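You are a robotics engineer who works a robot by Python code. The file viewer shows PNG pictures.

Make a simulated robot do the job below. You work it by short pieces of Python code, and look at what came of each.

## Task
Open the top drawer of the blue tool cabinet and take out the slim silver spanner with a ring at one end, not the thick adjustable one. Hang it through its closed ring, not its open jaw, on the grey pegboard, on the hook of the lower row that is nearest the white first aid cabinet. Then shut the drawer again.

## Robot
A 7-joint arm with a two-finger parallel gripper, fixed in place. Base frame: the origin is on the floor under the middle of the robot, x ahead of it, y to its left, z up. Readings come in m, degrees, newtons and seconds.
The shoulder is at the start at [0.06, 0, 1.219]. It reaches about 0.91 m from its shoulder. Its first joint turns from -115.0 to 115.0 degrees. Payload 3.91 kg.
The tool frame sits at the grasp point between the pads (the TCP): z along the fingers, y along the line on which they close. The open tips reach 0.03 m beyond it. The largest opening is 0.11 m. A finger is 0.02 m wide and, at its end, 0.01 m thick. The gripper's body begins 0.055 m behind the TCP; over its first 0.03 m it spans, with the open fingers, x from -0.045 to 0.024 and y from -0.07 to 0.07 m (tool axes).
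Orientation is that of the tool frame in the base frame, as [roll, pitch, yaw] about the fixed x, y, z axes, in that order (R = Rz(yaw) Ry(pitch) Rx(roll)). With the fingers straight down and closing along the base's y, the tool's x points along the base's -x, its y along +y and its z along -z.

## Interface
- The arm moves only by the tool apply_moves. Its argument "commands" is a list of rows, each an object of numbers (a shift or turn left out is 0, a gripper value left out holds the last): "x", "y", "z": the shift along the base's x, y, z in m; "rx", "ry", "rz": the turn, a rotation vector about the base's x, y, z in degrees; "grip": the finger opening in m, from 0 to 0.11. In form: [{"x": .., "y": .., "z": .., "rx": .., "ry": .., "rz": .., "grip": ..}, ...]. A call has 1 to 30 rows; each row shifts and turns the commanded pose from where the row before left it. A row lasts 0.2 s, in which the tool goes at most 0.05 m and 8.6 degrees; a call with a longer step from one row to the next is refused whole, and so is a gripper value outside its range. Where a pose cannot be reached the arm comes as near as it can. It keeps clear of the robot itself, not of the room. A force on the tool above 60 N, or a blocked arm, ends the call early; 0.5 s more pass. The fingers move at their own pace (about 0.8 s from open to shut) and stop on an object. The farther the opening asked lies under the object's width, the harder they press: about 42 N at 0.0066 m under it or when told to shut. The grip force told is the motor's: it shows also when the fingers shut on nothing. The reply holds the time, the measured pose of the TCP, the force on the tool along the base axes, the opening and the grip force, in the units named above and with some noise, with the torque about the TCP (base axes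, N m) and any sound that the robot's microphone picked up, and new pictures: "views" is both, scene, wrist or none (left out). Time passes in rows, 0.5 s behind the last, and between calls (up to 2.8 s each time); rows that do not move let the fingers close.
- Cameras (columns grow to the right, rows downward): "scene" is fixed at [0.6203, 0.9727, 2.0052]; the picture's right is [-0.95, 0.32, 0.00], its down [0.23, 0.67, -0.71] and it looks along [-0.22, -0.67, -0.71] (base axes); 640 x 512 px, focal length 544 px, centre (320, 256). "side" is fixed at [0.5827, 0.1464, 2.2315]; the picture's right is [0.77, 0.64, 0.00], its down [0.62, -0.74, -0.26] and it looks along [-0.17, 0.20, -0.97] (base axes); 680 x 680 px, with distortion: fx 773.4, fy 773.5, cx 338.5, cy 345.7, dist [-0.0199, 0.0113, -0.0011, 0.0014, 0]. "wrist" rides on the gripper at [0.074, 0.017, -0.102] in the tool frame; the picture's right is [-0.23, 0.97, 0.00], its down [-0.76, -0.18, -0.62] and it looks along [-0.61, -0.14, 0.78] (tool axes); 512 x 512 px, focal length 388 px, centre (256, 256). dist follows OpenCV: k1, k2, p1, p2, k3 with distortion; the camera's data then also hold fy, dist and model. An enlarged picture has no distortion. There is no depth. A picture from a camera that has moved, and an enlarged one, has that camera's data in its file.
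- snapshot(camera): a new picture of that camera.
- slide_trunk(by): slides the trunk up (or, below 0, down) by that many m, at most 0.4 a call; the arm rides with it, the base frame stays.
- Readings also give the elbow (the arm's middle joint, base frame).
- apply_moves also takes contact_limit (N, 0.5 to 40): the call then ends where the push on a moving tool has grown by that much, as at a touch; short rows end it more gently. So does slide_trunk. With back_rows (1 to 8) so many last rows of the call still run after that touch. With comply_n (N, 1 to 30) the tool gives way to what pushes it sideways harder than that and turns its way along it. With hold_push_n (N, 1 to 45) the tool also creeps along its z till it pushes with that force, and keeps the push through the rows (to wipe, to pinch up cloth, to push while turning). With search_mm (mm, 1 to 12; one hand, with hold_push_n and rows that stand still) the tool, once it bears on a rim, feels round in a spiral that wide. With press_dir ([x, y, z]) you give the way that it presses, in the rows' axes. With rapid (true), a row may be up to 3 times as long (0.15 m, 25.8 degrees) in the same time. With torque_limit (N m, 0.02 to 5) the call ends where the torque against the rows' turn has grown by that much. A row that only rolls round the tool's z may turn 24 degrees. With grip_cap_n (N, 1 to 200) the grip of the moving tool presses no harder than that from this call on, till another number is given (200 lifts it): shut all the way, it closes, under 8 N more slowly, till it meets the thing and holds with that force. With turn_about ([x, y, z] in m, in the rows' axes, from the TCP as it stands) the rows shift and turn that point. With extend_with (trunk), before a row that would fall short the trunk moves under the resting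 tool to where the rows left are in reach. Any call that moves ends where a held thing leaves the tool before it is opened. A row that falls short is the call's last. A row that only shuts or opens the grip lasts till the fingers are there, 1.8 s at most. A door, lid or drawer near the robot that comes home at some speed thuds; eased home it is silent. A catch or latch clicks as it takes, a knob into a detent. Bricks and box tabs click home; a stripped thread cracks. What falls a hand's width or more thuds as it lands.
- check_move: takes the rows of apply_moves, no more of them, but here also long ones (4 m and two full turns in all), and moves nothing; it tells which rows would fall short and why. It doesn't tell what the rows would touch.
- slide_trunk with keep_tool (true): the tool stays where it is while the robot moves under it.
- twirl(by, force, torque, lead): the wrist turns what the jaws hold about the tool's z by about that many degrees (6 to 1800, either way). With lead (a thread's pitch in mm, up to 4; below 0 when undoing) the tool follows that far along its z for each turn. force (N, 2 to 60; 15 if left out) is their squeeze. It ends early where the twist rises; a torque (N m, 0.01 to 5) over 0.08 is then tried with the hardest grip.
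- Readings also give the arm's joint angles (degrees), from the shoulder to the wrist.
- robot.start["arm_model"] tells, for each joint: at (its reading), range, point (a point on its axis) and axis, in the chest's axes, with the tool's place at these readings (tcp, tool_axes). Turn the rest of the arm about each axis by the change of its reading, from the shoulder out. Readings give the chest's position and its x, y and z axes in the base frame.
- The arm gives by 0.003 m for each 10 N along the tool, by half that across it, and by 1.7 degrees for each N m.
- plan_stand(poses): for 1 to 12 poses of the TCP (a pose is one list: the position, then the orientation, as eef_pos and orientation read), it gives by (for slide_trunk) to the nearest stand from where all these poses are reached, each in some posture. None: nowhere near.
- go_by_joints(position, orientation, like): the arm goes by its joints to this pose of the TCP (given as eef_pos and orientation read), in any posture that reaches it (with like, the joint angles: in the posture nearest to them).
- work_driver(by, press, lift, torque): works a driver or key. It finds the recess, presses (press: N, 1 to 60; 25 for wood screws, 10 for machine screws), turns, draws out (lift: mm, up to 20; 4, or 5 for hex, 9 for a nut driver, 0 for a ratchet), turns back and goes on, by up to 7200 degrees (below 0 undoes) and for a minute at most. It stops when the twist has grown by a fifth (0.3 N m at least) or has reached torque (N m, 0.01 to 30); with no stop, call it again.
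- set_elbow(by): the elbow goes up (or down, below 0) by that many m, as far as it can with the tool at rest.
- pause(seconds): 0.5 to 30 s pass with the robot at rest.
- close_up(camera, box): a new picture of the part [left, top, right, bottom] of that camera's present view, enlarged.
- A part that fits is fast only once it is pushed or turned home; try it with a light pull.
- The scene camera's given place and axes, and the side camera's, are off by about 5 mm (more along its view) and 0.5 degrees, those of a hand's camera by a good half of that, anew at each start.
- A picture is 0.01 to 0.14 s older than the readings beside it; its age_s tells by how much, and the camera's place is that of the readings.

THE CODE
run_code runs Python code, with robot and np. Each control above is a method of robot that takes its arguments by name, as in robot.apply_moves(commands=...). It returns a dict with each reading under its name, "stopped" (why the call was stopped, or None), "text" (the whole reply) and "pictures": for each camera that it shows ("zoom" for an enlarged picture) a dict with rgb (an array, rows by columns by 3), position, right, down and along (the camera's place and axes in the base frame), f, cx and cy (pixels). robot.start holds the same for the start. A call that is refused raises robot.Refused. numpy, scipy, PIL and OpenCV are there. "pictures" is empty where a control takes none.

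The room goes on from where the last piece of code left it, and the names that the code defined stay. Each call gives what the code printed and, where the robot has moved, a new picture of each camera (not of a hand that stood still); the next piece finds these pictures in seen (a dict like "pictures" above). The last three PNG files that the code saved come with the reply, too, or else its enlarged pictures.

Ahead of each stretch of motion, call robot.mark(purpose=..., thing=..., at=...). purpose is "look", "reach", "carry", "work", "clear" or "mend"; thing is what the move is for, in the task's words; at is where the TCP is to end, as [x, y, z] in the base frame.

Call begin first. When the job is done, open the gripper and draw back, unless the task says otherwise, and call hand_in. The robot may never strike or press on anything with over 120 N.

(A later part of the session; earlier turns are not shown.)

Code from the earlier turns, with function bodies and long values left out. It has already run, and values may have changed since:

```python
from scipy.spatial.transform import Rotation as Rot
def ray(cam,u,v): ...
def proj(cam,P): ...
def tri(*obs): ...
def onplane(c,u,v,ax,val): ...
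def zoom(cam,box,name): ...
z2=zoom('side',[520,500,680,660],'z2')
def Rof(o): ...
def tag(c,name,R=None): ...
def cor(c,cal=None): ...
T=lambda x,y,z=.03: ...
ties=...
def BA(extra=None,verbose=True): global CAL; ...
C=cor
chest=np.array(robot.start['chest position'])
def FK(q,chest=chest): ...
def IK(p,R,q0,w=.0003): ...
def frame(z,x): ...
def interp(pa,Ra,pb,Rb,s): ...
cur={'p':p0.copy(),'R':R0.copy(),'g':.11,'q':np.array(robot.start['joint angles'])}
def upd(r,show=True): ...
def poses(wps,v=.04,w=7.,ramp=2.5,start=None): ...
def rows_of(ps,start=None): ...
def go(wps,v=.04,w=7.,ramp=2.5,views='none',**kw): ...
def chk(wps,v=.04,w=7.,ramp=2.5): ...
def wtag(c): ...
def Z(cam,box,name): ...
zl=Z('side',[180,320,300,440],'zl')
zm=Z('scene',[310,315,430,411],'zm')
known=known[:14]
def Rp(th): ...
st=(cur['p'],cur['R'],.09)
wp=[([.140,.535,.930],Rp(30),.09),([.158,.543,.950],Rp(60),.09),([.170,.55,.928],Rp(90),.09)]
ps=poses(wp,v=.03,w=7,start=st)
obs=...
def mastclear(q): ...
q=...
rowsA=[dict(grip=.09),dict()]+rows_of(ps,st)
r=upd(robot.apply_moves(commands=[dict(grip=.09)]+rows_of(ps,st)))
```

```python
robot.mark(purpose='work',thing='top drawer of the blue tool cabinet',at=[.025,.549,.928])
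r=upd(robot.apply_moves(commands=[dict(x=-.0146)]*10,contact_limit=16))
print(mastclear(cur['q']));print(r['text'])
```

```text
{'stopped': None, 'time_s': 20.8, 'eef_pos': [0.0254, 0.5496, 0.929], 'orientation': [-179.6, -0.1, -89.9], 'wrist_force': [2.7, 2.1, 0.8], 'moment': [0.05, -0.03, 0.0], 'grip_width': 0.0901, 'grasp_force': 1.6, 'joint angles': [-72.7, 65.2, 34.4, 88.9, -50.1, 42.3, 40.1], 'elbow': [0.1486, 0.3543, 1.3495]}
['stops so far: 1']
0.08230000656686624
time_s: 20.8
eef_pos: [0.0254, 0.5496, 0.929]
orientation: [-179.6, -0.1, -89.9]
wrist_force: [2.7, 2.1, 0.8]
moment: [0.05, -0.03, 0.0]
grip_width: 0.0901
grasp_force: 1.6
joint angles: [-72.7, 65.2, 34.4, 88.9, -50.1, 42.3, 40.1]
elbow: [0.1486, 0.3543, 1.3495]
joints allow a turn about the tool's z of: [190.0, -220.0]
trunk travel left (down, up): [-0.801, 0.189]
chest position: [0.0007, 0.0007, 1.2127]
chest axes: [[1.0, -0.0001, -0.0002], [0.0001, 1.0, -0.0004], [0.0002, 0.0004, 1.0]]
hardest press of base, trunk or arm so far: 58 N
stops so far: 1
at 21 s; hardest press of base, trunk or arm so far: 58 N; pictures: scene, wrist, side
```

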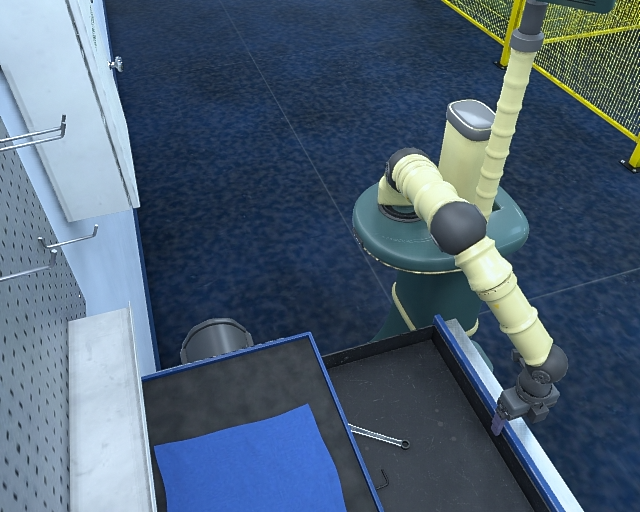

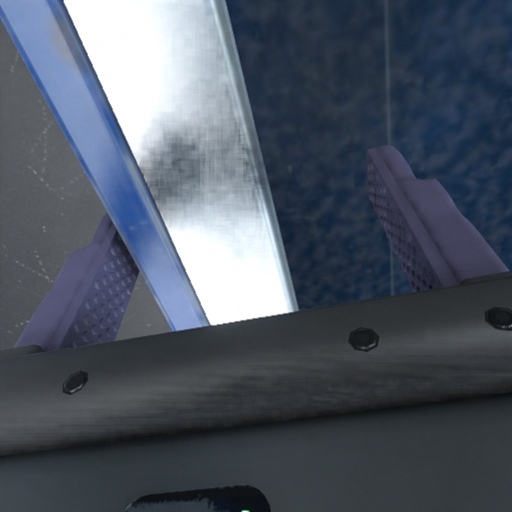

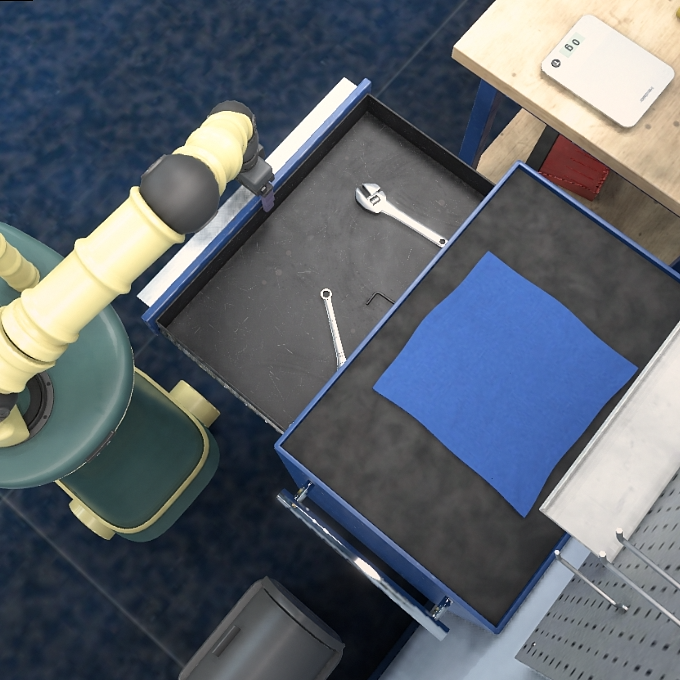

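```python
zo=Z('side',[290,275,400,385],'zo');zp=Z('scene',[335,400,435,480],'zp');zq=Z('side',[305,280,350,325],'zq')
```

```text
zo (680, 680, 3) 4779.6 299.6 436.8
zp (512, 640, 3) 3481.8 -96.0 -921.6
zq (680, 680, 3) 11692.1 506.5 993.3
at 21 s; hardest press of base, trunk or arm so far: 58 N; pictures: zo.png, zp.png, zq.png
```

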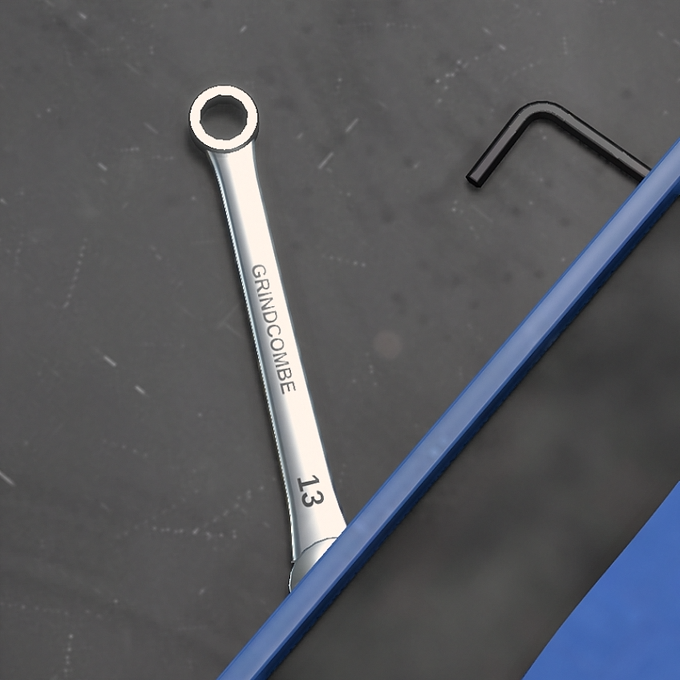

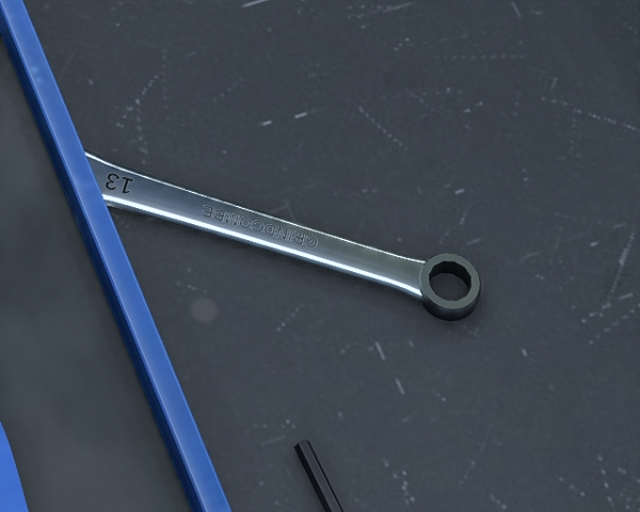

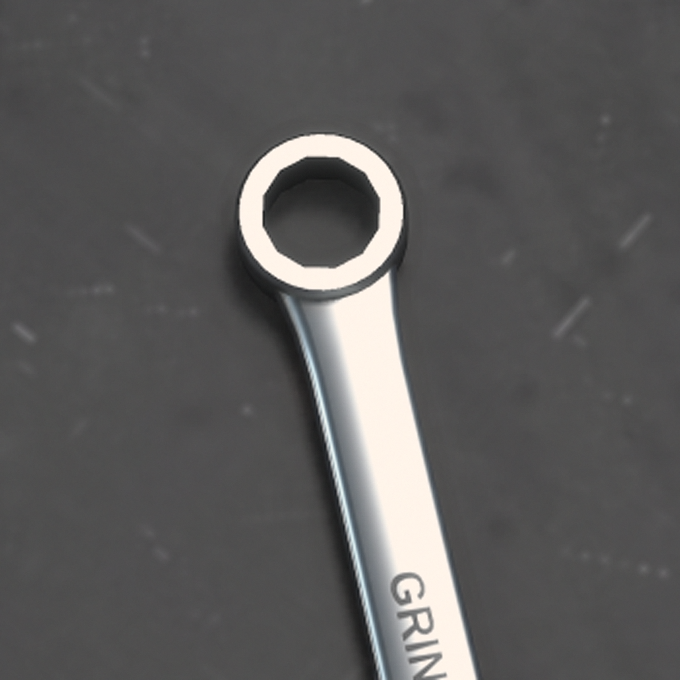

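```python
ring,e=tri((C(zq),321,212),(C(zp),450.5,280));print('ring top',ring,e)
n13,e=tri((C(zo),310,492),(C(zp),119,184));print('13',n13,e)
print('G',tri((C(zo),259,271),(C(zp),311,242)),'E',tri((C(zo),288,388),(C(zp),208,210)))
print('floor spot',tri((C(zo),388,345),(C(zp),204,309)),tri((C(zo),110,361),(C(zp),294,117)),tri((C(zo),326,160),(C(zp),401,386)))
zt=ring[2]
d=lambda c,a,b,z:np.linalg.norm(onplane(C(c),*a,2,z)-onplane(C(c),*b,2,z))
print('ring ID',d(zq,(263,212),(379,212),zt),'OD',d(zq,(238,212),(405,212),zt))
print('shank w',d(zq,(346,560),(446,536),zt-.003),d(zo,(252,335),(297,325),zt-.003),d(zo,(283,490),(331,478),zt-.003))
for a,b in[((346,560),(446,536))]:print((onplane(C(zq),*a,2,zt-.003)+onplane(C(zq),*b,2,zt-.003))/2)
for a,b in[((252,335),(297,325)),((283,490),(331,478))]:print((onplane(C(zo),*a,2,zt-.003)+onplane(C(zo),*b,2,zt-.003))/2)
print('jaw head start',onplane(C(zo),318,541,2,zt-.003),onplane(C(zo),290,580,2,zt-.003))
print('hexkey',onplane(C(zo),474,183,2,.86),onplane(C(zo),540,107,2,.86))
print('ring bottom edge',onplane(C(zp),452,321,1,ring[1]+.0095),onplane(C(zp),452,307,1,ring[1]+.0095))
print('wire d',np.linalg.norm(onplane(C(z2),145,220,2,1.465)-onplane(C(z2),168,220,2,1.465)))
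u=ring-n13;u[2]=0;u/=np.linalg.norm(u);print(u,np.degrees(np.arctan2(u[1],u[0])))
```

```text
ring top [0.2617 0.4949 0.8623] [0.0, 0.0]
13 [0.3561 0.4226 0.858 ] [0.0002, 0.0002]
G (array([0.3007, 0.4651, 0.8593]), [0.0002, 0.0002]) E (array([0.3306, 0.4427, 0.8597]), [0.0, 0.0])
floor spot (array([0.3441, 0.4735, 0.8537]), [0.0001, 0.0001]) (array([0.2844, 0.4161, 0.8528]), [0.0014, 0.0014]) (array([0.2866, 0.5122, 0.8326]), [0.0013, 0.0013])
ring ID 0.01434015341619468 OD 0.020665188119153362
shank w 0.01266056870760551 0.013840520221436784 0.014623952953972409
[0.29615 0.4682  0.8593 ]
[0.3159 0.454  0.8593]
[0.35385 0.42365 0.8593 ]
jaw head start [0.3675 0.4124 0.8593] [0.3687 0.398  0.8593]
hexkey [0.3326 0.5279 0.86  ] [0.3326 0.5594 0.86  ]
ring bottom edge [0.2645 0.5044 0.8522] [0.2658 0.5044 0.8635]
wire d 0.005249761899362687
[-0.79390406  0.60804305  0.        ] 142.55186348850924
at 21 s; hardest press of base, trunk or arm so far: 58 N; pictures: none, as the robot has not moved
```

```python
def Rd(az,th=90):
    # tool pitched down by th toward +x, tool x turned to azimuth az when pointing down
    Rb=frame([0,0,-1],[np.cos(np.radians(az)),np.sin(np.radians(az)),0])
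    return Rot.from_rotvec([0,-np.radians(90-th),0]).as_matrix()@Rb
G=ring+(-u)*.05;azs=142.7
wp=[([.034,.549,.975],Rd(266),.09),([.16,.51,.99],Rd(205),.06),([G[0],G[1],.93],Rd(azs),.04)]
ps=poses(wp,v=.035,w=8);q=cur['q'].copy()
for p,R,g in ps:
    q,e=IK(p,R,q);print(p.round(3),round(np.degrees(np.arctan2(R[1,0],R[0,0]))),round(g,3),q.round(0),round(mastclear(q),3))
print(robot.check_move(commands=rows_of(ps))['text'])
```

```text
[0.027 0.55  0.94 ] -91 0.09 [-73.  65.  35.  89. -49.  43.  40.] 0.083
[0.03  0.549 0.964] -92 0.09 [-71.  62.  36.  90. -48.  45.  40.] 0.085
[0.045 0.547 0.979] -99 0.089 [-70.  60.  35.  91. -45.  45.  45.] 0.087
[0.061 0.543 0.983] -107 0.085 [-69.  58.  34.  92. -44.  44.  50.] 0.09
[0.077 0.538 0.986] -115 0.081 [-68.  57.  32.  93. -42.  42.  55.] 0.092
[0.093 0.533 0.987] -123 0.077 [-67.  56.  30.  94. -40.  41.  60.] 0.093
[0.109 0.527 0.989] -131 0.072 [-66.  55.  29.  95. -38.  40.  65.] 0.095
[0.125 0.522 0.989] -138 0.068 [-65.  54.  27.  96. -36.  38.  70.] 0.097
[0.141 0.516 0.99 ] -146 0.064 [-65.  53.  25.  97. -34.  37.  75.] 0.099
[0.158 0.511 0.99 ] -154 0.06 [-64.  53.  23.  98. -32.  36.  79.] 0.1
[0.175 0.505 0.989] -162 0.057 [-63.  52.  21.  98. -30.  35.  84.] 0.102
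[0.192 0.5   0.986] -170 0.054 [-62.  52.  20.  98. -28.  34.  88.] 0.103
[0.21  0.494 0.98 ] -178 0.052 [-61.  52.  18.  99. -26.  33.  92.] 0.105
[0.228 0.488 0.973] 174 0.049 [-61.  53.  15.  98. -24.  32.  96.] 0.106
[0.246 0.483 0.964] 167 0.047 [-60.  54.  14.  98. -22.  31. 100.] 0.107
[0.264 0.477 0.954] 159 0.044 [-59.  55.  12.  97. -19.  30. 104.] 0.109
[0.282 0.471 0.943] 151 0.042 [-58.  56.  10.  97. -17.  29. 108.] 0.11
[0.295 0.466 0.934] 145 0.041 [-58.  57.   8.  96. -15.  28. 111.] 0.111
[0.301 0.464 0.93 ] 143 0.04 [-57.  58.   8.  95. -15.  28. 112.] 0.112
every row is in reach
at 21 s; hardest press of base, trunk or arm so far: 58 N; pictures: scene, wrist, side
```

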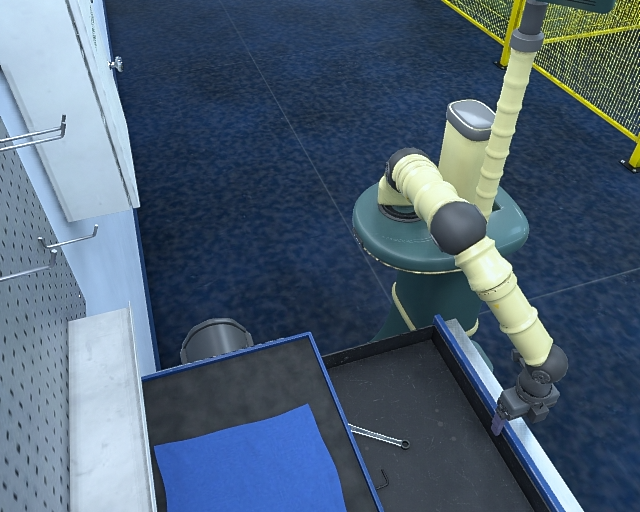

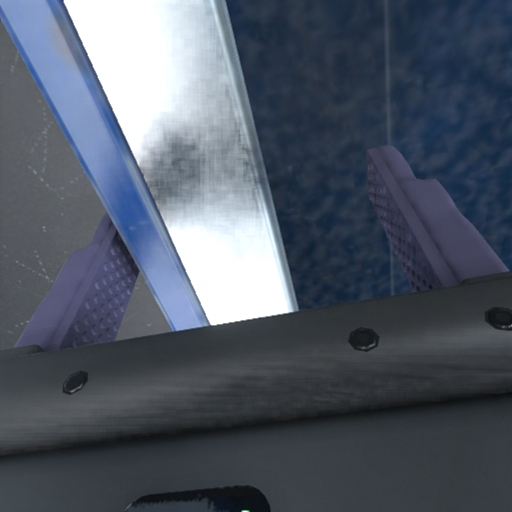

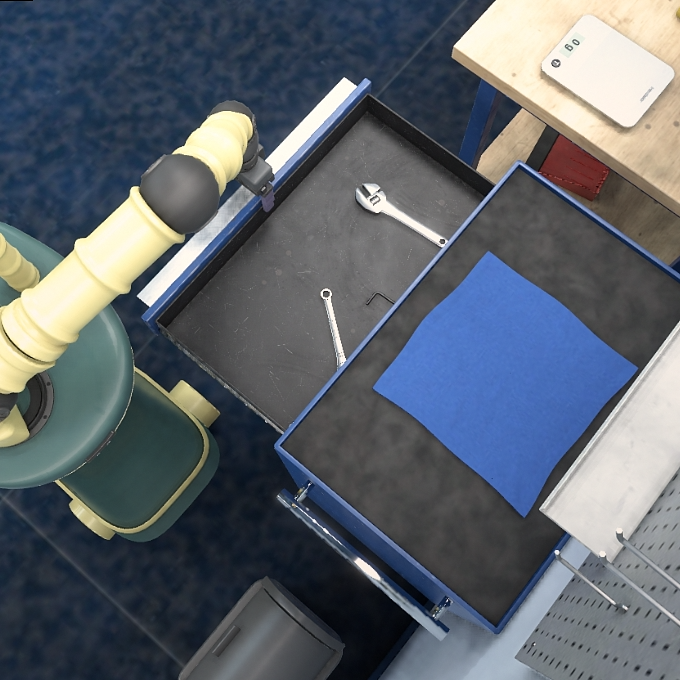

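```python
robot.mark(purpose='reach',thing='slim silver spanner',at=[float(G[0]),float(G[1]),.885])
r=go(wp,v=.035,w=8)
```

```text
19 rows
{'stopped': None, 'time_s': 25.1, 'eef_pos': [0.2999, 0.464, 0.9311], 'orientation': [179.8, 0.0, 142.5], 'wrist_force': [0.4, 0.6, -0.2], 'moment': [0.01, 0.02, -0.03], 'grip_width': 0.0397, 'grasp_force': 0.0, 'joint angles': [-56.7, 57.2, 8.9, 96.1, -16.2, 27.8, 113.5], 'elbow': [0.2467, 0.2944, 1.3958]}
['stops so far: 1']
at 25 s; hardest press of base, trunk or arm so far: 58 N; pictures: scene, wrist, side
```

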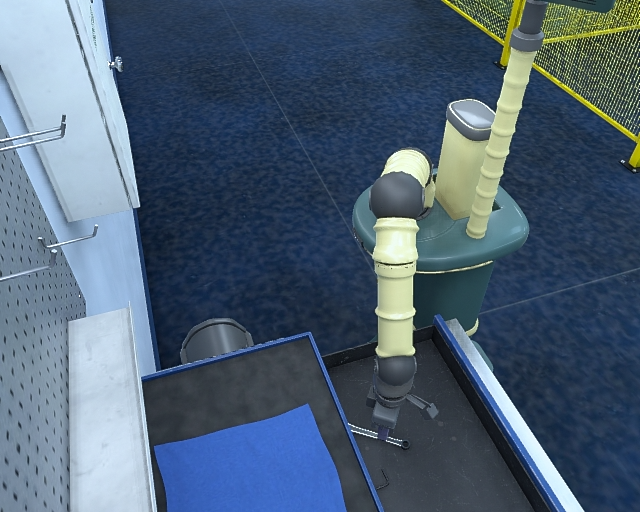

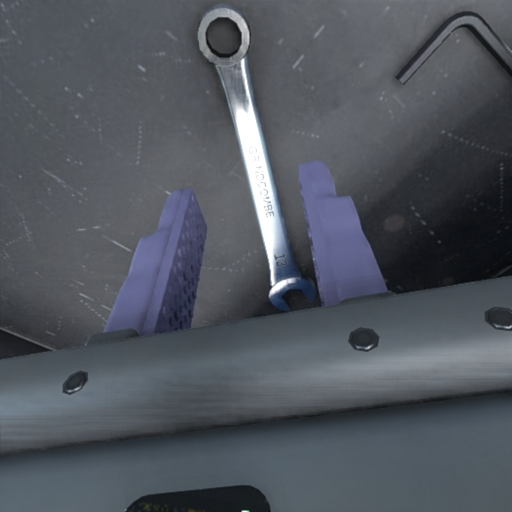

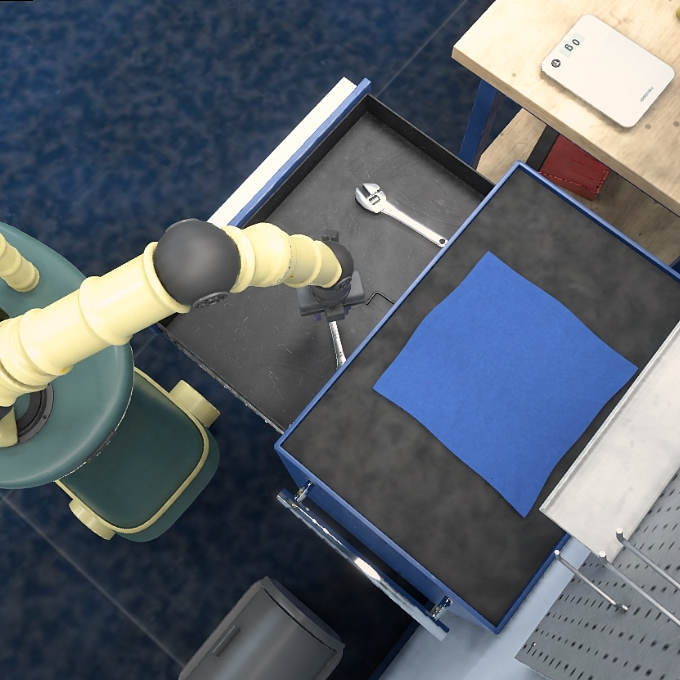

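```python
w2=wtag(seen['wrist']);p2,R2=cur['p'].copy(),cur['R'].copy()
zr=Z('wrist',[170,0,290,120],'zr');zs=Z('wrist',[220,200,350,330],'zs')
print(tri((C(zq),321,212),(C(zp),450.5,280),(C(w2),223.5,36)))
print(tri((C(zo),310,492),(C(zp),119,184),(C(w2),280,260)))
print(tri((C(zo),388,345),(C(zp),204,309),(C(w2),394,223)))
print(onplane(C(w2),223.5,36,2,.8623),onplane(C(w2),280,260,2,.859),onplane(C(w2),394,223,2,.8537))
```

```text
zr (512, 512, 3) 1655.5 366.9 1092.3
zs (512, 512, 3) 1528.1 141.8 220.6
(array([0.2608, 0.4954, 0.8605]), [0.0004, 0.0013, 0.0015])
(array([0.3555, 0.4226, 0.8558]), [0.0004, 0.001, 0.0007])
(array([0.354 , 0.4809, 0.8841]), [0.0152, 0.0059, 0.0127])
[0.2598 0.4969 0.8623] [0.3531 0.4252 0.859 ] [0.3878 0.4819 0.8537]
at 25 s; hardest press of base, trunk or arm so far: 58 N; pictures: zr.png, zs.png
```

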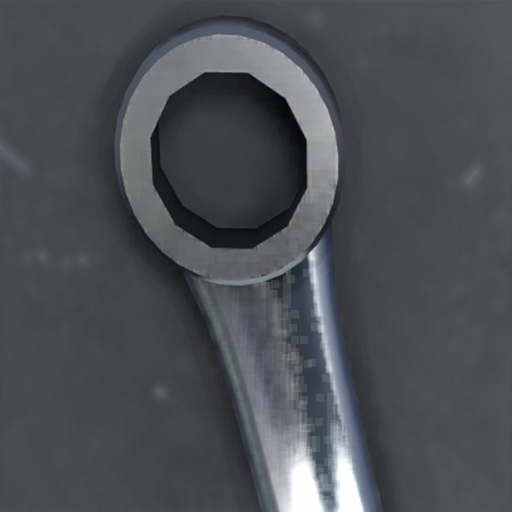

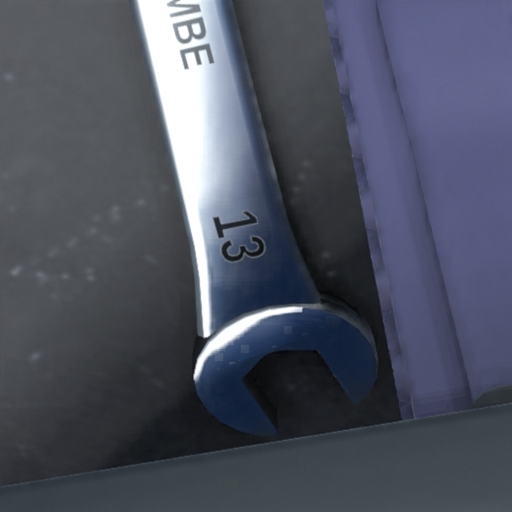

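```python
G=np.array([.2605,.4962,0])-u*.05
Rs=Rd(142.6)
r=go([([G[0],G[1],.892],Rs,.03)],v=.02,ramp=1.5)
r=upd(robot.apply_moves(commands=[dict(z=-.002)]*7+[dict(z=.0008)],contact_limit=3,back_rows=1))
print(r['text'])
```

```text
3 rows
{'stopped': None, 'time_s': 26.1, 'eef_pos': [0.2992, 0.4644, 0.8913], 'orientation': [179.8, 0.1, 142.5], 'wrist_force': [-0.5, -0.1, -0.1], 'moment': [0.02, 0.0, -0.01], 'grip_width': 0.0297, 'grasp_force': 0.1, 'joint angles': [-57.7, 62.1, 7.6, 94.1, -16.2, 24.7, 113.5], 'elbow': [0.25, 0.3061, 1.3631]}
['stops so far: 1']
{'stopped': None, 'time_s': 28.2, 'eef_pos': [0.3003, 0.4667, 0.8831], 'orientation': [179.9, 0.1, 142.5], 'wrist_force': [0.7, 1.2, 0.3], 'moment': [-0.01, -0.03, 0.02], 'grip_width': 0.0297, 'grasp_force': 0.1, 'joint angles': [-57.9, 63.3, 7.3, 93.2, -16.1, 24.4, 113.3], 'elbow': [0.2489, 0.3135, 1.3562]}
['stops so far: 1']
time_s: 28.2
eef_pos: [0.3003, 0.4667, 0.8831]
orientation: [179.9, 0.1, 142.5]
wrist_force: [0.7, 1.2, 0.3]
moment: [-0.01, -0.03, 0.02]
grip_width: 0.0297
grasp_force: 0.1
joint angles: [-57.9, 63.3, 7.3, 93.2, -16.1, 24.4, 113.3]
elbow: [0.2489, 0.3135, 1.3562]
joints allow a turn about the tool's z of: [120.0, -320.0]
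a touch in row 6; it went on from row 8
trunk travel left (down, up): [-0.8, 0.19]
chest position: [0.0001, 0.0007, 1.2154]
chest axes: [[1.0, -0.0001, -0.0002], [0.0001, 1.0, -0.0002], [0.0002, 0.0002, 1.0]]
hardest press of base, trunk or arm so far: 58 N
stops so far: 1
at 28 s; hardest press of base, trunk or arm so far: 58 N; pictures: scene, wrist, side
```

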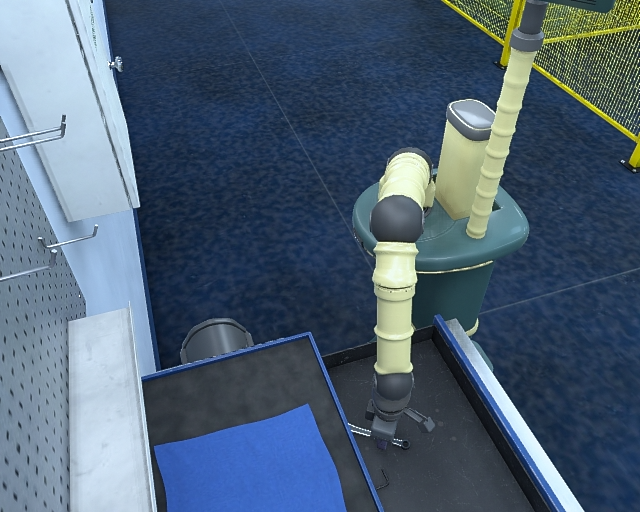

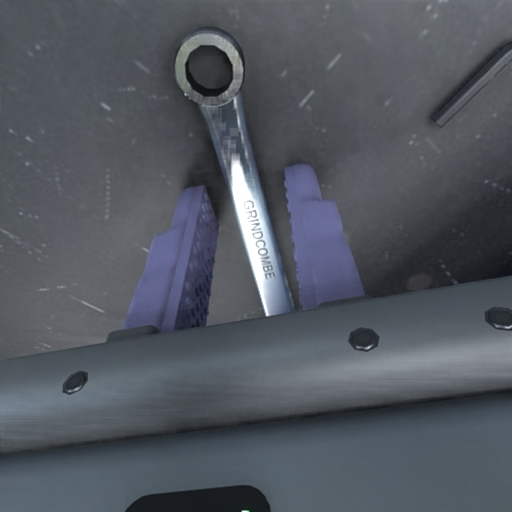

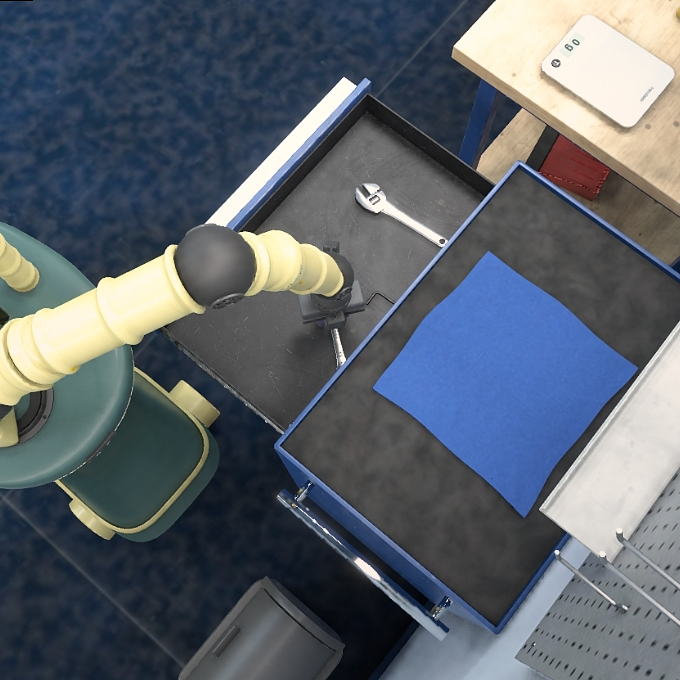

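```python
w3=wtag(seen['wrist']);p3,R3=cur['p'].copy(),cur['R'].copy()
zt3=Z('wrist',[160,15,270,125],'zt3')
r=upd(robot.apply_moves(commands=[dict(grip=0.0)]));cur['g']=0.
zu=Z('wrist',[160,15,270,125],'zu');p4,R4=cur['p'].copy(),cur['R'].copy()
```

```text
zt3 (512, 512, 3) 1806.0 446.8 1121.7
{'stopped': None, 'time_s': 28.8, 'eef_pos': [0.2998, 0.4664, 0.8834], 'orientation': [179.9, 0.1, 142.5], 'wrist_force': [0.0, -0.5, -1.0], 'moment': [0.04, -0.04, 0.0], 'grip_width': 0.012, 'grasp_force': 41.8, 'joint angles': [-57.9, 63.3, 7.4, 93.2, -16.0, 24.4, 113.3], 'elbow': [0.2498, 0.3098, 1.3545]}
['stops so far: 1']
zu (512, 512, 3) 1806.0 446.8 1121.7
at 29 s; hardest press of base, trunk or arm so far: 58 N; pictures: scene, wrist, side, zt3.png, zu.png
```

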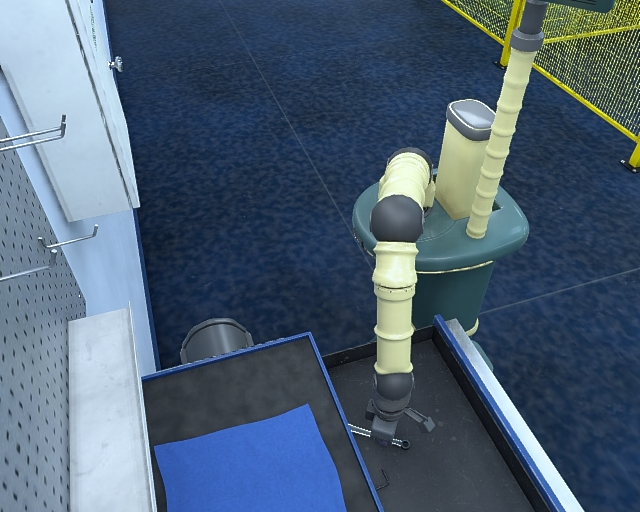

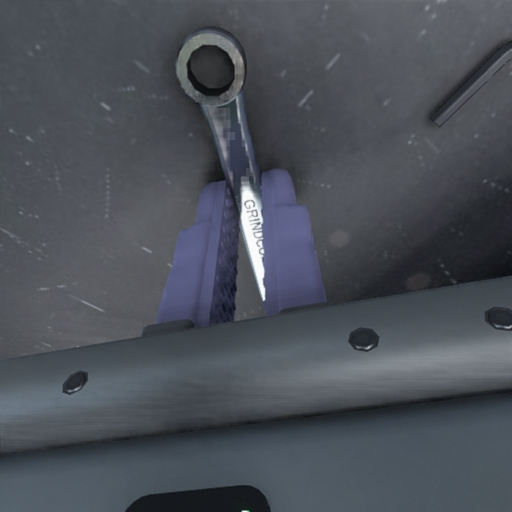

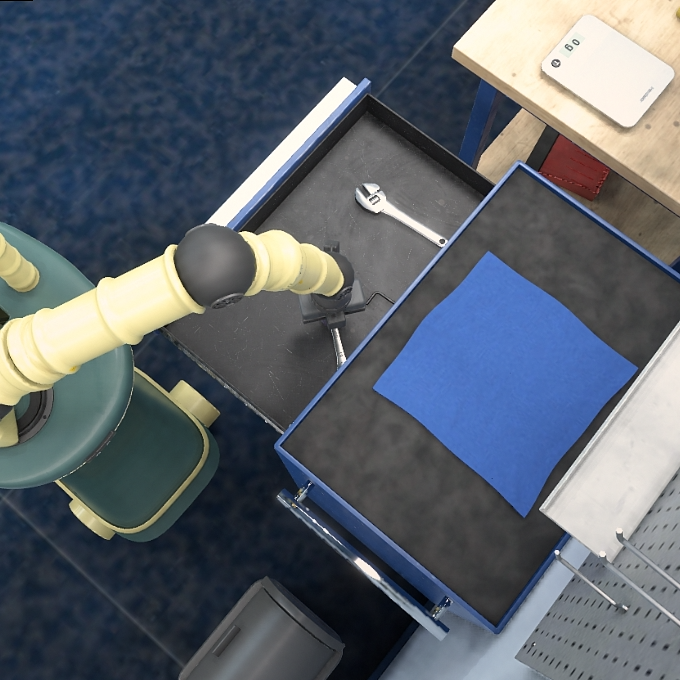

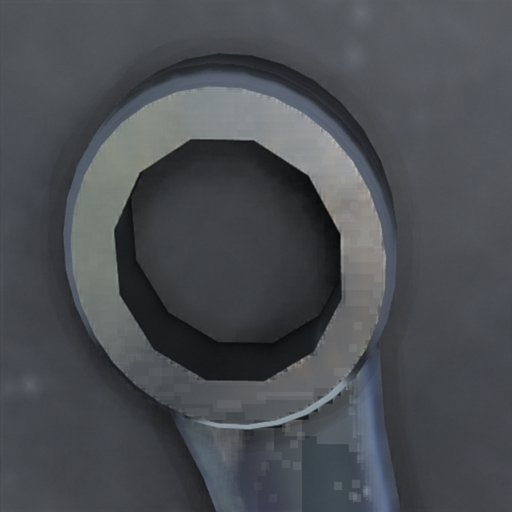

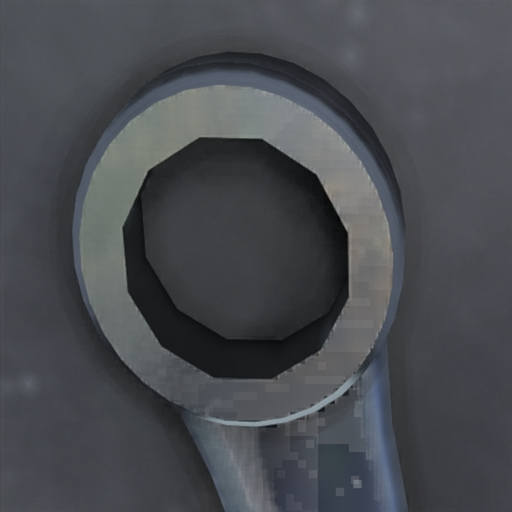

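```python
def to_tool(c,uu,vv,zt,p,R):
    o,d=ray(C(c),uu,vv);o=(o-p)@R;d=d@R;return o+d*(zt-o[2])/d[2]
for zt in(.021,.022,.023):
    print(zt,to_tool(zu,236,258,zt,p4,R4).round(4),'ID',np.linalg.norm(to_tool(zu,124,258,zt,p4,R4)-to_tool(zu,349,258,zt,p4,R4)).round(4),np.linalg.norm(to_tool(zu,231,138,zt,p4,R4)-to_tool(zu,245,379,zt,p4,R4)).round(4))
a=to_tool(zu,245,379,.022,p4,R4)
for zt in(.028,.029,.030,.031):print(zt,a.round(4),to_tool(zu,254,340,zt,p4,R4).round(4))
zv=Z('scene',[30,205,110,269],'zv');zw=Z('side',[545,540,635,630],'zw')
```

```text
0.021 [0.049  0.0001 0.021 ] ID 0.0143 0.0142
0.022 [ 0.0488 -0.0001  0.022 ] ID 0.0144 0.0143
0.023 [ 0.0486 -0.0002  0.023 ] ID 0.0145 0.0144
0.028 [ 0.0415 -0.0017  0.022 ] [ 0.0423 -0.0013  0.028 ]
0.029 [ 0.0415 -0.0017  0.022 ] [ 0.042  -0.0015  0.029 ]
0.03 [ 0.0415 -0.0017  0.022 ] [ 0.0418 -0.0016  0.03  ]
0.031 [ 0.0415 -0.0017  0.022 ] [ 0.0416 -0.0018  0.031 ]
zv (512, 640, 3) 4352.2 2320.0 408.0
zw (680, 680, 3) 5782.8 -1545.7 -1456.9
at 29 s; hardest press of base, trunk or arm so far: 58 N; pictures: zv.png, zw.png
```

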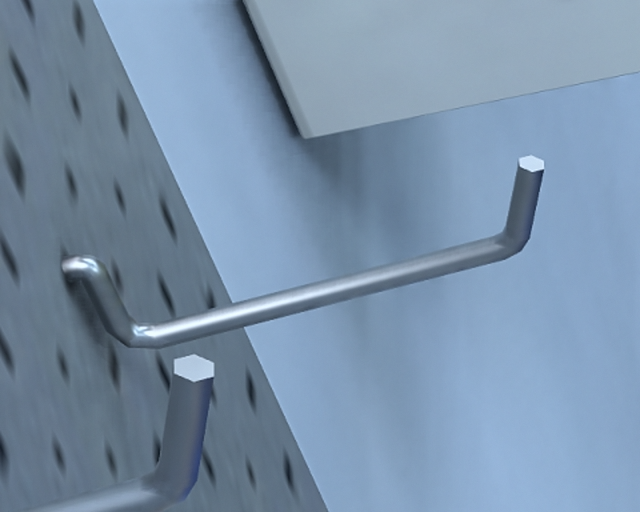

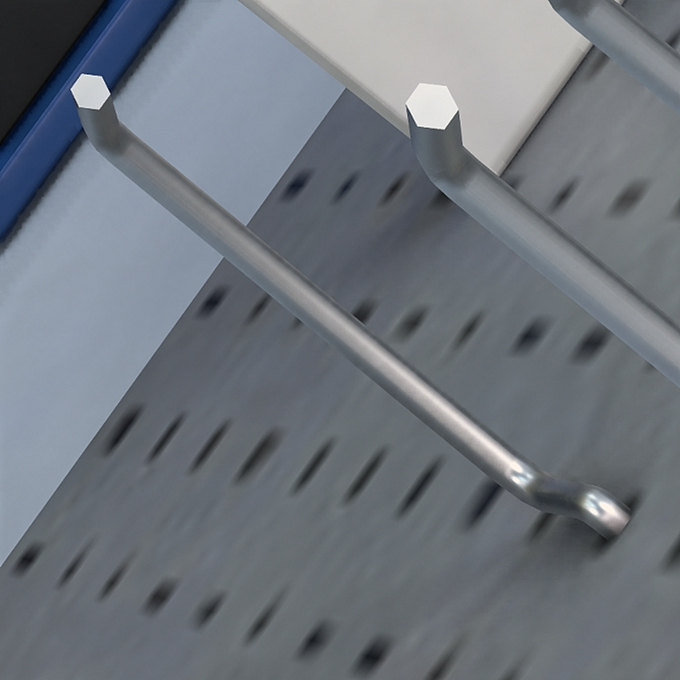

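```python
tip,e=tri((C(zv),531,163),(C(zw),90,92));print(tip,e)
for uv in[(531,163),(523,205),(518,232),(512,243),(500,248),(450,260),(300,298),(165,333),(140,335)]:print('sc',onplane(C(zv),*uv,1,tip[1]))
for uv in[(90,92),(98,122),(108,143),(150,177),(300,298),(500,464)]:print('sd',onplane(C(zw),*uv,1,tip[1]))
RT=np.array([.0488,0,.026])
def hangpose(c,th): 
    R=Rd(0,th);return np.array(c)-R@RT,R
th0=52
ax=np.array([np.cos(np.radians(th0)),0,-np.sin(np.radians(th0))])
pre=tip-ax*.03
pP,RP=hangpose(pre,th0);print(pP,RP.round(2))
ch2=chest+[0,0,.14]
def IKc(p,R,q,dz): return IK(np.array(p)-[0,0,dz],R,q)
q=cur['q'].copy();pL=np.array([.262,.475,1.02])
q,e=IK(pL,Rd(146),q);print(q.round(0))
pA=pL+[0,0,.14]
N=30
for s in np.linspace(0,1,11):
    p=pA+(pP-pA)*s;R=Rd(146+(360-146)*s,90+(th0-90)*s**2);q,e=IKc(p,R,q,.14);print(p.round(3),q.round(0),round(e,3),(FK(q)[2][3]+[0,0,.14]).round(2))
for c,th in[([.75,.2843,1.447],30),([.775,.2843,1.442],5)]:
    p,R=hangpose(c,th);q,e=IKc(p,R,q,.14);print(p.round(3),q.round(0),round(e,3),(FK(q)[2][3]+[0,0,.14]).round(2))
```

```text
[0.74   0.2841 1.4659] [0.0, 0.0]
sc [0.74   0.2841 1.4659]
sc [0.7441 0.2841 1.4566]
sc [0.7467 0.2841 1.4505]
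sc [0.7485 0.2841 1.4482]
sc [0.7508 0.2841 1.4476]
sc [0.76   0.2841 1.4473]
sc [0.7874 0.2841 1.4458]
sc [0.8118 0.2841 1.4442]
sc [0.8159 0.2841 1.445 ]
sd [0.7401 0.2841 1.4656]
sd [0.7459 0.2841 1.452 ]
sd [0.7501 0.2841 1.4444]
sd [0.7568 0.2841 1.4445]
sd [0.7805 0.2841 1.4453]
sd [0.8127 0.2841 1.4435]
[0.66706803 0.2841     1.47998432] [[ 0.79  0.    0.62]
 [ 0.   -1.    0.  ]
 [ 0.62  0.   -0.79]]
[-59.  47.  11.  99. -14.  36. 113.]
[0.262 0.475 1.16 ] [-59.  47.  11.  99. -14.  36. 113.] 0.0 [0.21 0.27 1.6 ]
[0.303 0.456 1.192] [-50.  44.  18.  99. -20.  40.  91.] 0.0 [0.24 0.24 1.61]
[0.343 0.437 1.224] [-42.  42.  24.  97. -24.  45.  69.] 0.0 [0.26 0.2  1.62]
[0.384 0.418 1.256] [-34.  41.  29.  95. -29.  50.  46.] 0.0 [0.28 0.17 1.63]
[0.424 0.399 1.288] [-27.  40.  34.  92. -33.  54.  23.] 0.0 [0.29 0.14 1.64]
[0.465 0.38  1.32 ] [-21.  39.  39.  89. -37.  58.  -1.] 0.0 [0.3  0.12 1.64]
[0.505 0.36  1.352] [-16.  39.  43.  85. -42.  61. -25.] 0.0 [0.31 0.1  1.64]
[0.546 0.341 1.384] [-12.  39.  46.  81. -47.  64. -48.] 0.0 [0.31 0.08 1.64]
[0.586 0.322 1.416] [ -9.  40.  49.  76. -52.  65. -72.] 0.0 [0.32 0.07 1.64]
[0.627 0.303 1.448] [ -6.  40.  51.  72. -58.  65. -96.] 0.0 [0.32 0.06 1.64]
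[0.667 0.284 1.48 ] [  -5.   41.   52.   67.  -64.   63. -119.] 0.0 [0.33 0.05 1.64]
[0.703 0.284 1.418] [  -4.   44.   47.   85. -104.   51.  -82.] 0.0 [0.35 0.05 1.62]
[0.745 0.284 1.396] [  -5.   54.   44.   87. -145.   64.  -54.] 0.0 [0.39 0.06 1.56]
at 29 s; hardest press of base, trunk or arm so far: 58 N; pictures: none, as the robot has not moved
```

```python
robot.mark(purpose='carry',thing='slim silver spanner',at=[float(x) for x in pP])
wp=[([.297,.468,.895],Rd(142.6),0.),([.272,.478,.93],Rd(143.5),0.),([.262,.475,1.02],Rd(146),0.)]
r=go(wp,v=.028,ramp=2.5)
if r['stopped'] is None and r['grip_width']>.009:
    r=upd(robot.slide_trunk(by=.14))
zx=Z('wrist',[160,15,270,125],'zx')
```

```text
7 rows
{'stopped': None, 'time_s': 30.6, 'eef_pos': [0.2619, 0.4738, 1.0213], 'orientation': [-179.8, -0.1, 146.3], 'wrist_force': [0.8, 0.1, -1.3], 'moment': [0.01, 0.01, -0.02], 'grip_width': 0.012, 'grasp_force': 41.9, 'joint angles': [-59.9, 46.4, 10.3, 98.7, -12.5, 36.2, 111.1], 'elbow': [0.2092, 0.2686, 1.4571]}
['stops so far: 1']
{'stopped': None, 'time_s': 32.8, 'eef_pos': [0.2615, 0.4736, 1.1606], 'orientation': [-179.8, 0.0, 146.0], 'wrist_force': [-0.4, 0.0, -1.1], 'moment': [0.0, 0.04, 0.02], 'grip_width': 0.012, 'grasp_force': 42.2, 'joint angles': [-59.3, 46.3, 11.1, 98.9, -13.5, 36.3, 112.0], 'elbow': [0.2119, 0.2664, 1.5968]}
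['stops so far: 1']
zx (512, 512, 3) 1806.0 446.8 1121.7
at 33 s; hardest press of base, trunk or arm so far: 58 N; pictures: scene, wrist, side, zx.png
```

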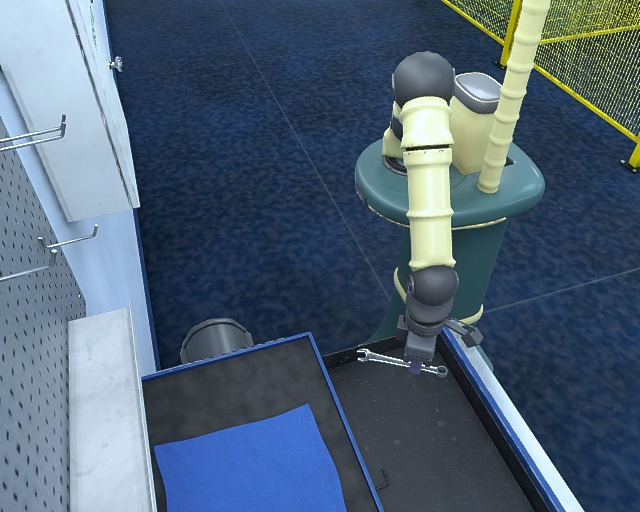

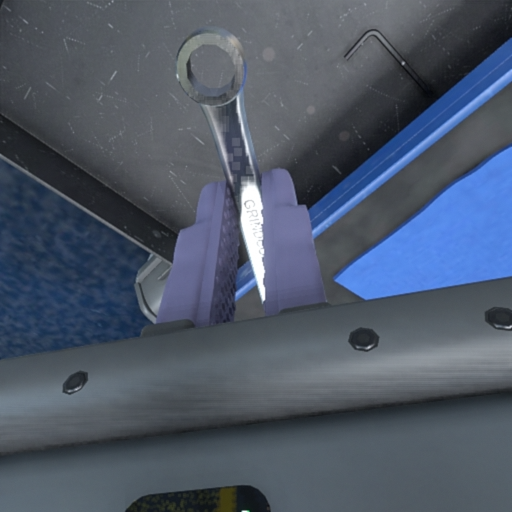

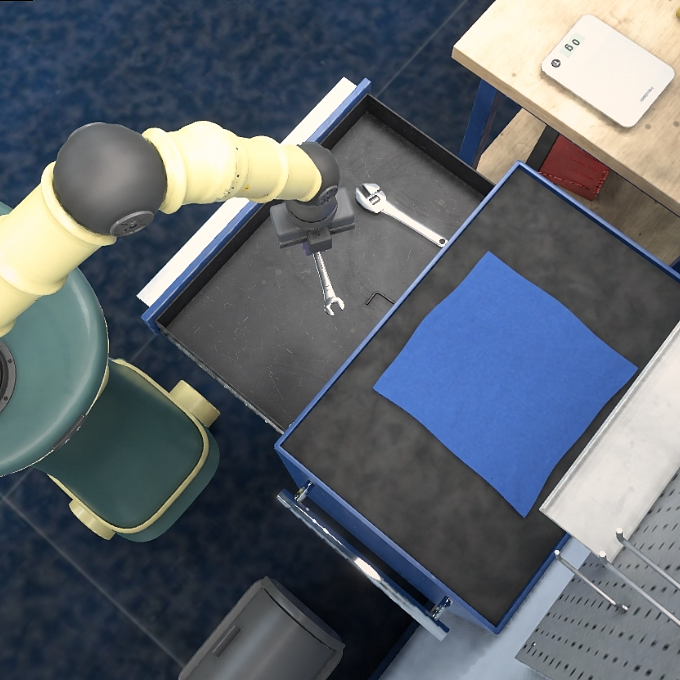

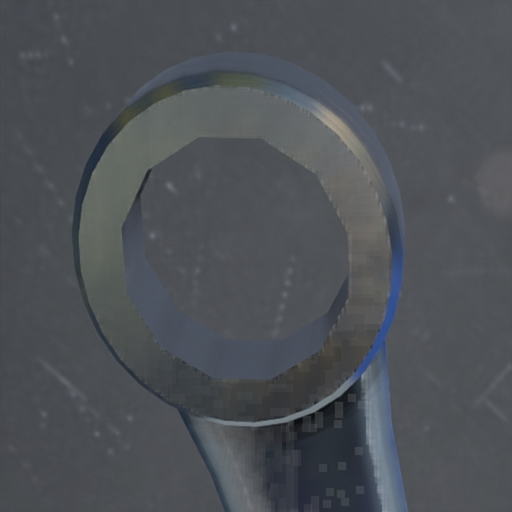

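```python
n=30;k=np.arange(n)+.5;sp=np.minimum(1,np.minimum((k+.5)/2.5,(n-k+.2)/3.5));ss=np.cumsum(sp)/sp.sum()
pA=cur['p'].copy()
ps=[(pA+(pP-pA)*s,Rd(146+214*s,90+(th0-90)*s**2),0.) for s in ss]
rows=rows_of(ps);print(max(np.linalg.norm([w['rx'],w['ry'],w['rz']]) for w in rows))
t=robot.check_move(commands=rows)['text'];print(t)
if t.startswith('every row'):
    r=upd(robot.apply_moves(commands=rows));print(r['text'])
    p5,R5=cur['p'].copy(),cur['R'].copy()
    zy=Z('wrist',[150,0,280,130],'zy');zz=Z('scene',[70,190,170,270],'zz');z10=Z('side',[500,490,600,590],'z10')
```

```text
8.147443836914299
every row is in reach
{'stopped': None, 'time_s': 39.1, 'eef_pos': [0.6681, 0.2815, 1.4783], 'orientation': [179.5, -38.0, 0.1], 'wrist_force': [1.5, -0.5, -0.8], 'moment': [-0.01, -0.04, 0.03], 'grip_width': 0.012, 'grasp_force': 41.7, 'joint angles': [-4.0, 41.8, 53.5, 66.7, -65.1, 64.5, -119.6], 'elbow': [0.3356, 0.0498, 1.6291]}
['stops so far: 1']
time_s: 39.1
eef_pos: [0.6681, 0.2815, 1.4783]
orientation: [179.5, -38.0, 0.1]
wrist_force: [1.5, -0.5, -0.8]
moment: [-0.01, -0.04, 0.03]
grip_width: 0.012
grasp_force: 41.7
joint angles: [-4.0, 41.8, 53.5, 66.7, -65.1, 64.5, -119.6]
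elbow: [0.3356, 0.0498, 1.6291]
joints allow a turn about the tool's z of: [350.0, -50.0]
trunk travel left (down, up): [-0.94, 0.05]
chest position: [0.0014, -0.0003, 1.3544]
chest axes: [[1.0, -0.0001, -0.0003], [0.0001, 1.0, -0.0001], [0.0003, 0.0001, 1.0]]
hardest press of base, trunk or arm so far: 58 N
stops so far: 1
zy (512, 512, 3) 1528.1 417.5 1008.2
zz (512, 640, 3) 3481.8 1600.0 422.4
z10 (680, 680, 3) 5218.7 -1090.0 -975.4
at 39 s; hardest press of base, trunk or arm so far: 58 N; pictures: scene, wrist, side, zy.png, zz.png, z10.png
```

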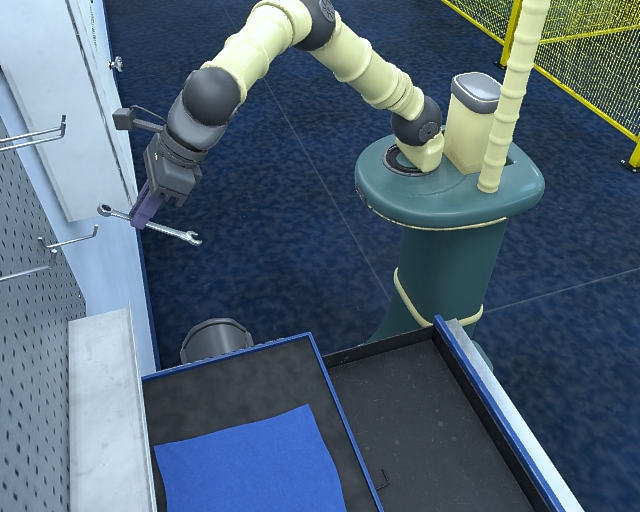

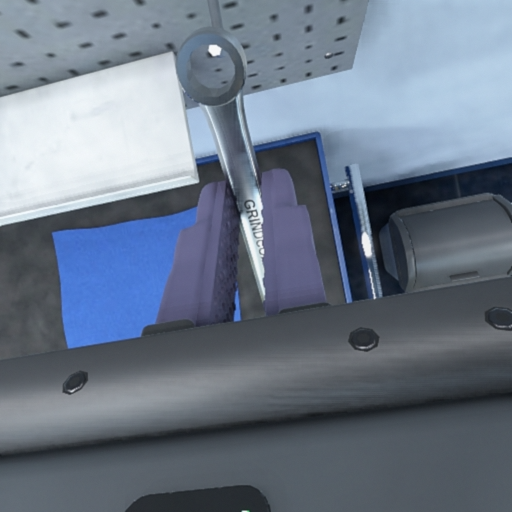

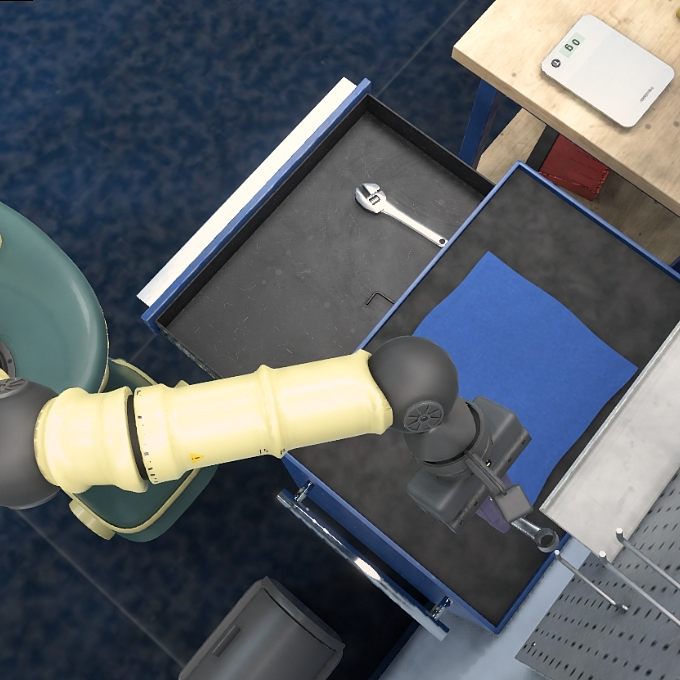

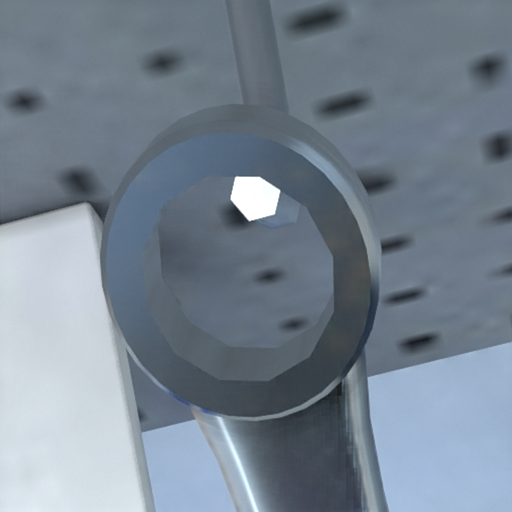

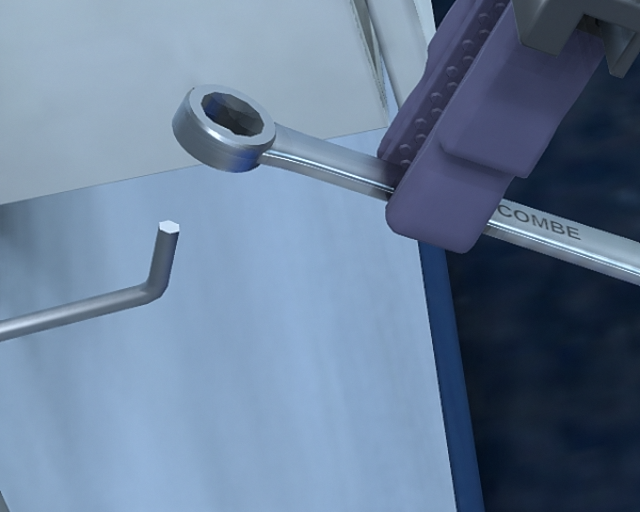

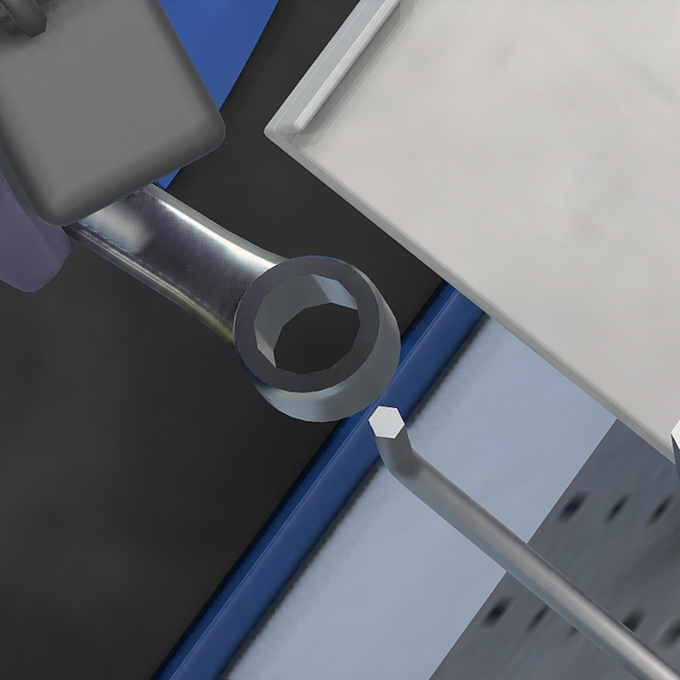

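```python
rt_top,e=tri((C(zz),232,113),(C(z10),307,325));print('ring top (fixed cams)',rt_top,e,' by kinematics',(p5+R5@np.array([.0488,0,.0217])).round(4))
tp,e=tri((C(zz),169,227),(C(z10),387,422));print('tip',tp,e)
print('tip in tool, rel. ring top (fixed)',((tp-rt_top)@R5).round(4))
dz=((tp-rt_top)@R5)[2]
a=to_tool(zy,239,278,.0217,p5,R5);b=to_tool(zy,255,198,.0217+dz,p5,R5);print('wrist',a.round(4),b.round(4),(b-a).round(4))
```

```text
ring top (fixed cams) [0.7184 0.2828 1.4933] [0.0, 0.0]  by kinematics [0.7199 0.2814 1.4912]
tip [0.7401 0.2842 1.4658] [0.0, 0.0]
tip in tool, rel. ring top (fixed) [ 0.0002 -0.0017  0.035 ]
wrist [ 0.0494 -0.0024  0.0217] [ 0.0487 -0.0045  0.0567] [-0.0008 -0.0021  0.035 ]
at 39 s; hardest press of base, trunk or arm so far: 58 N; pictures: none, as the robot has not moved
```

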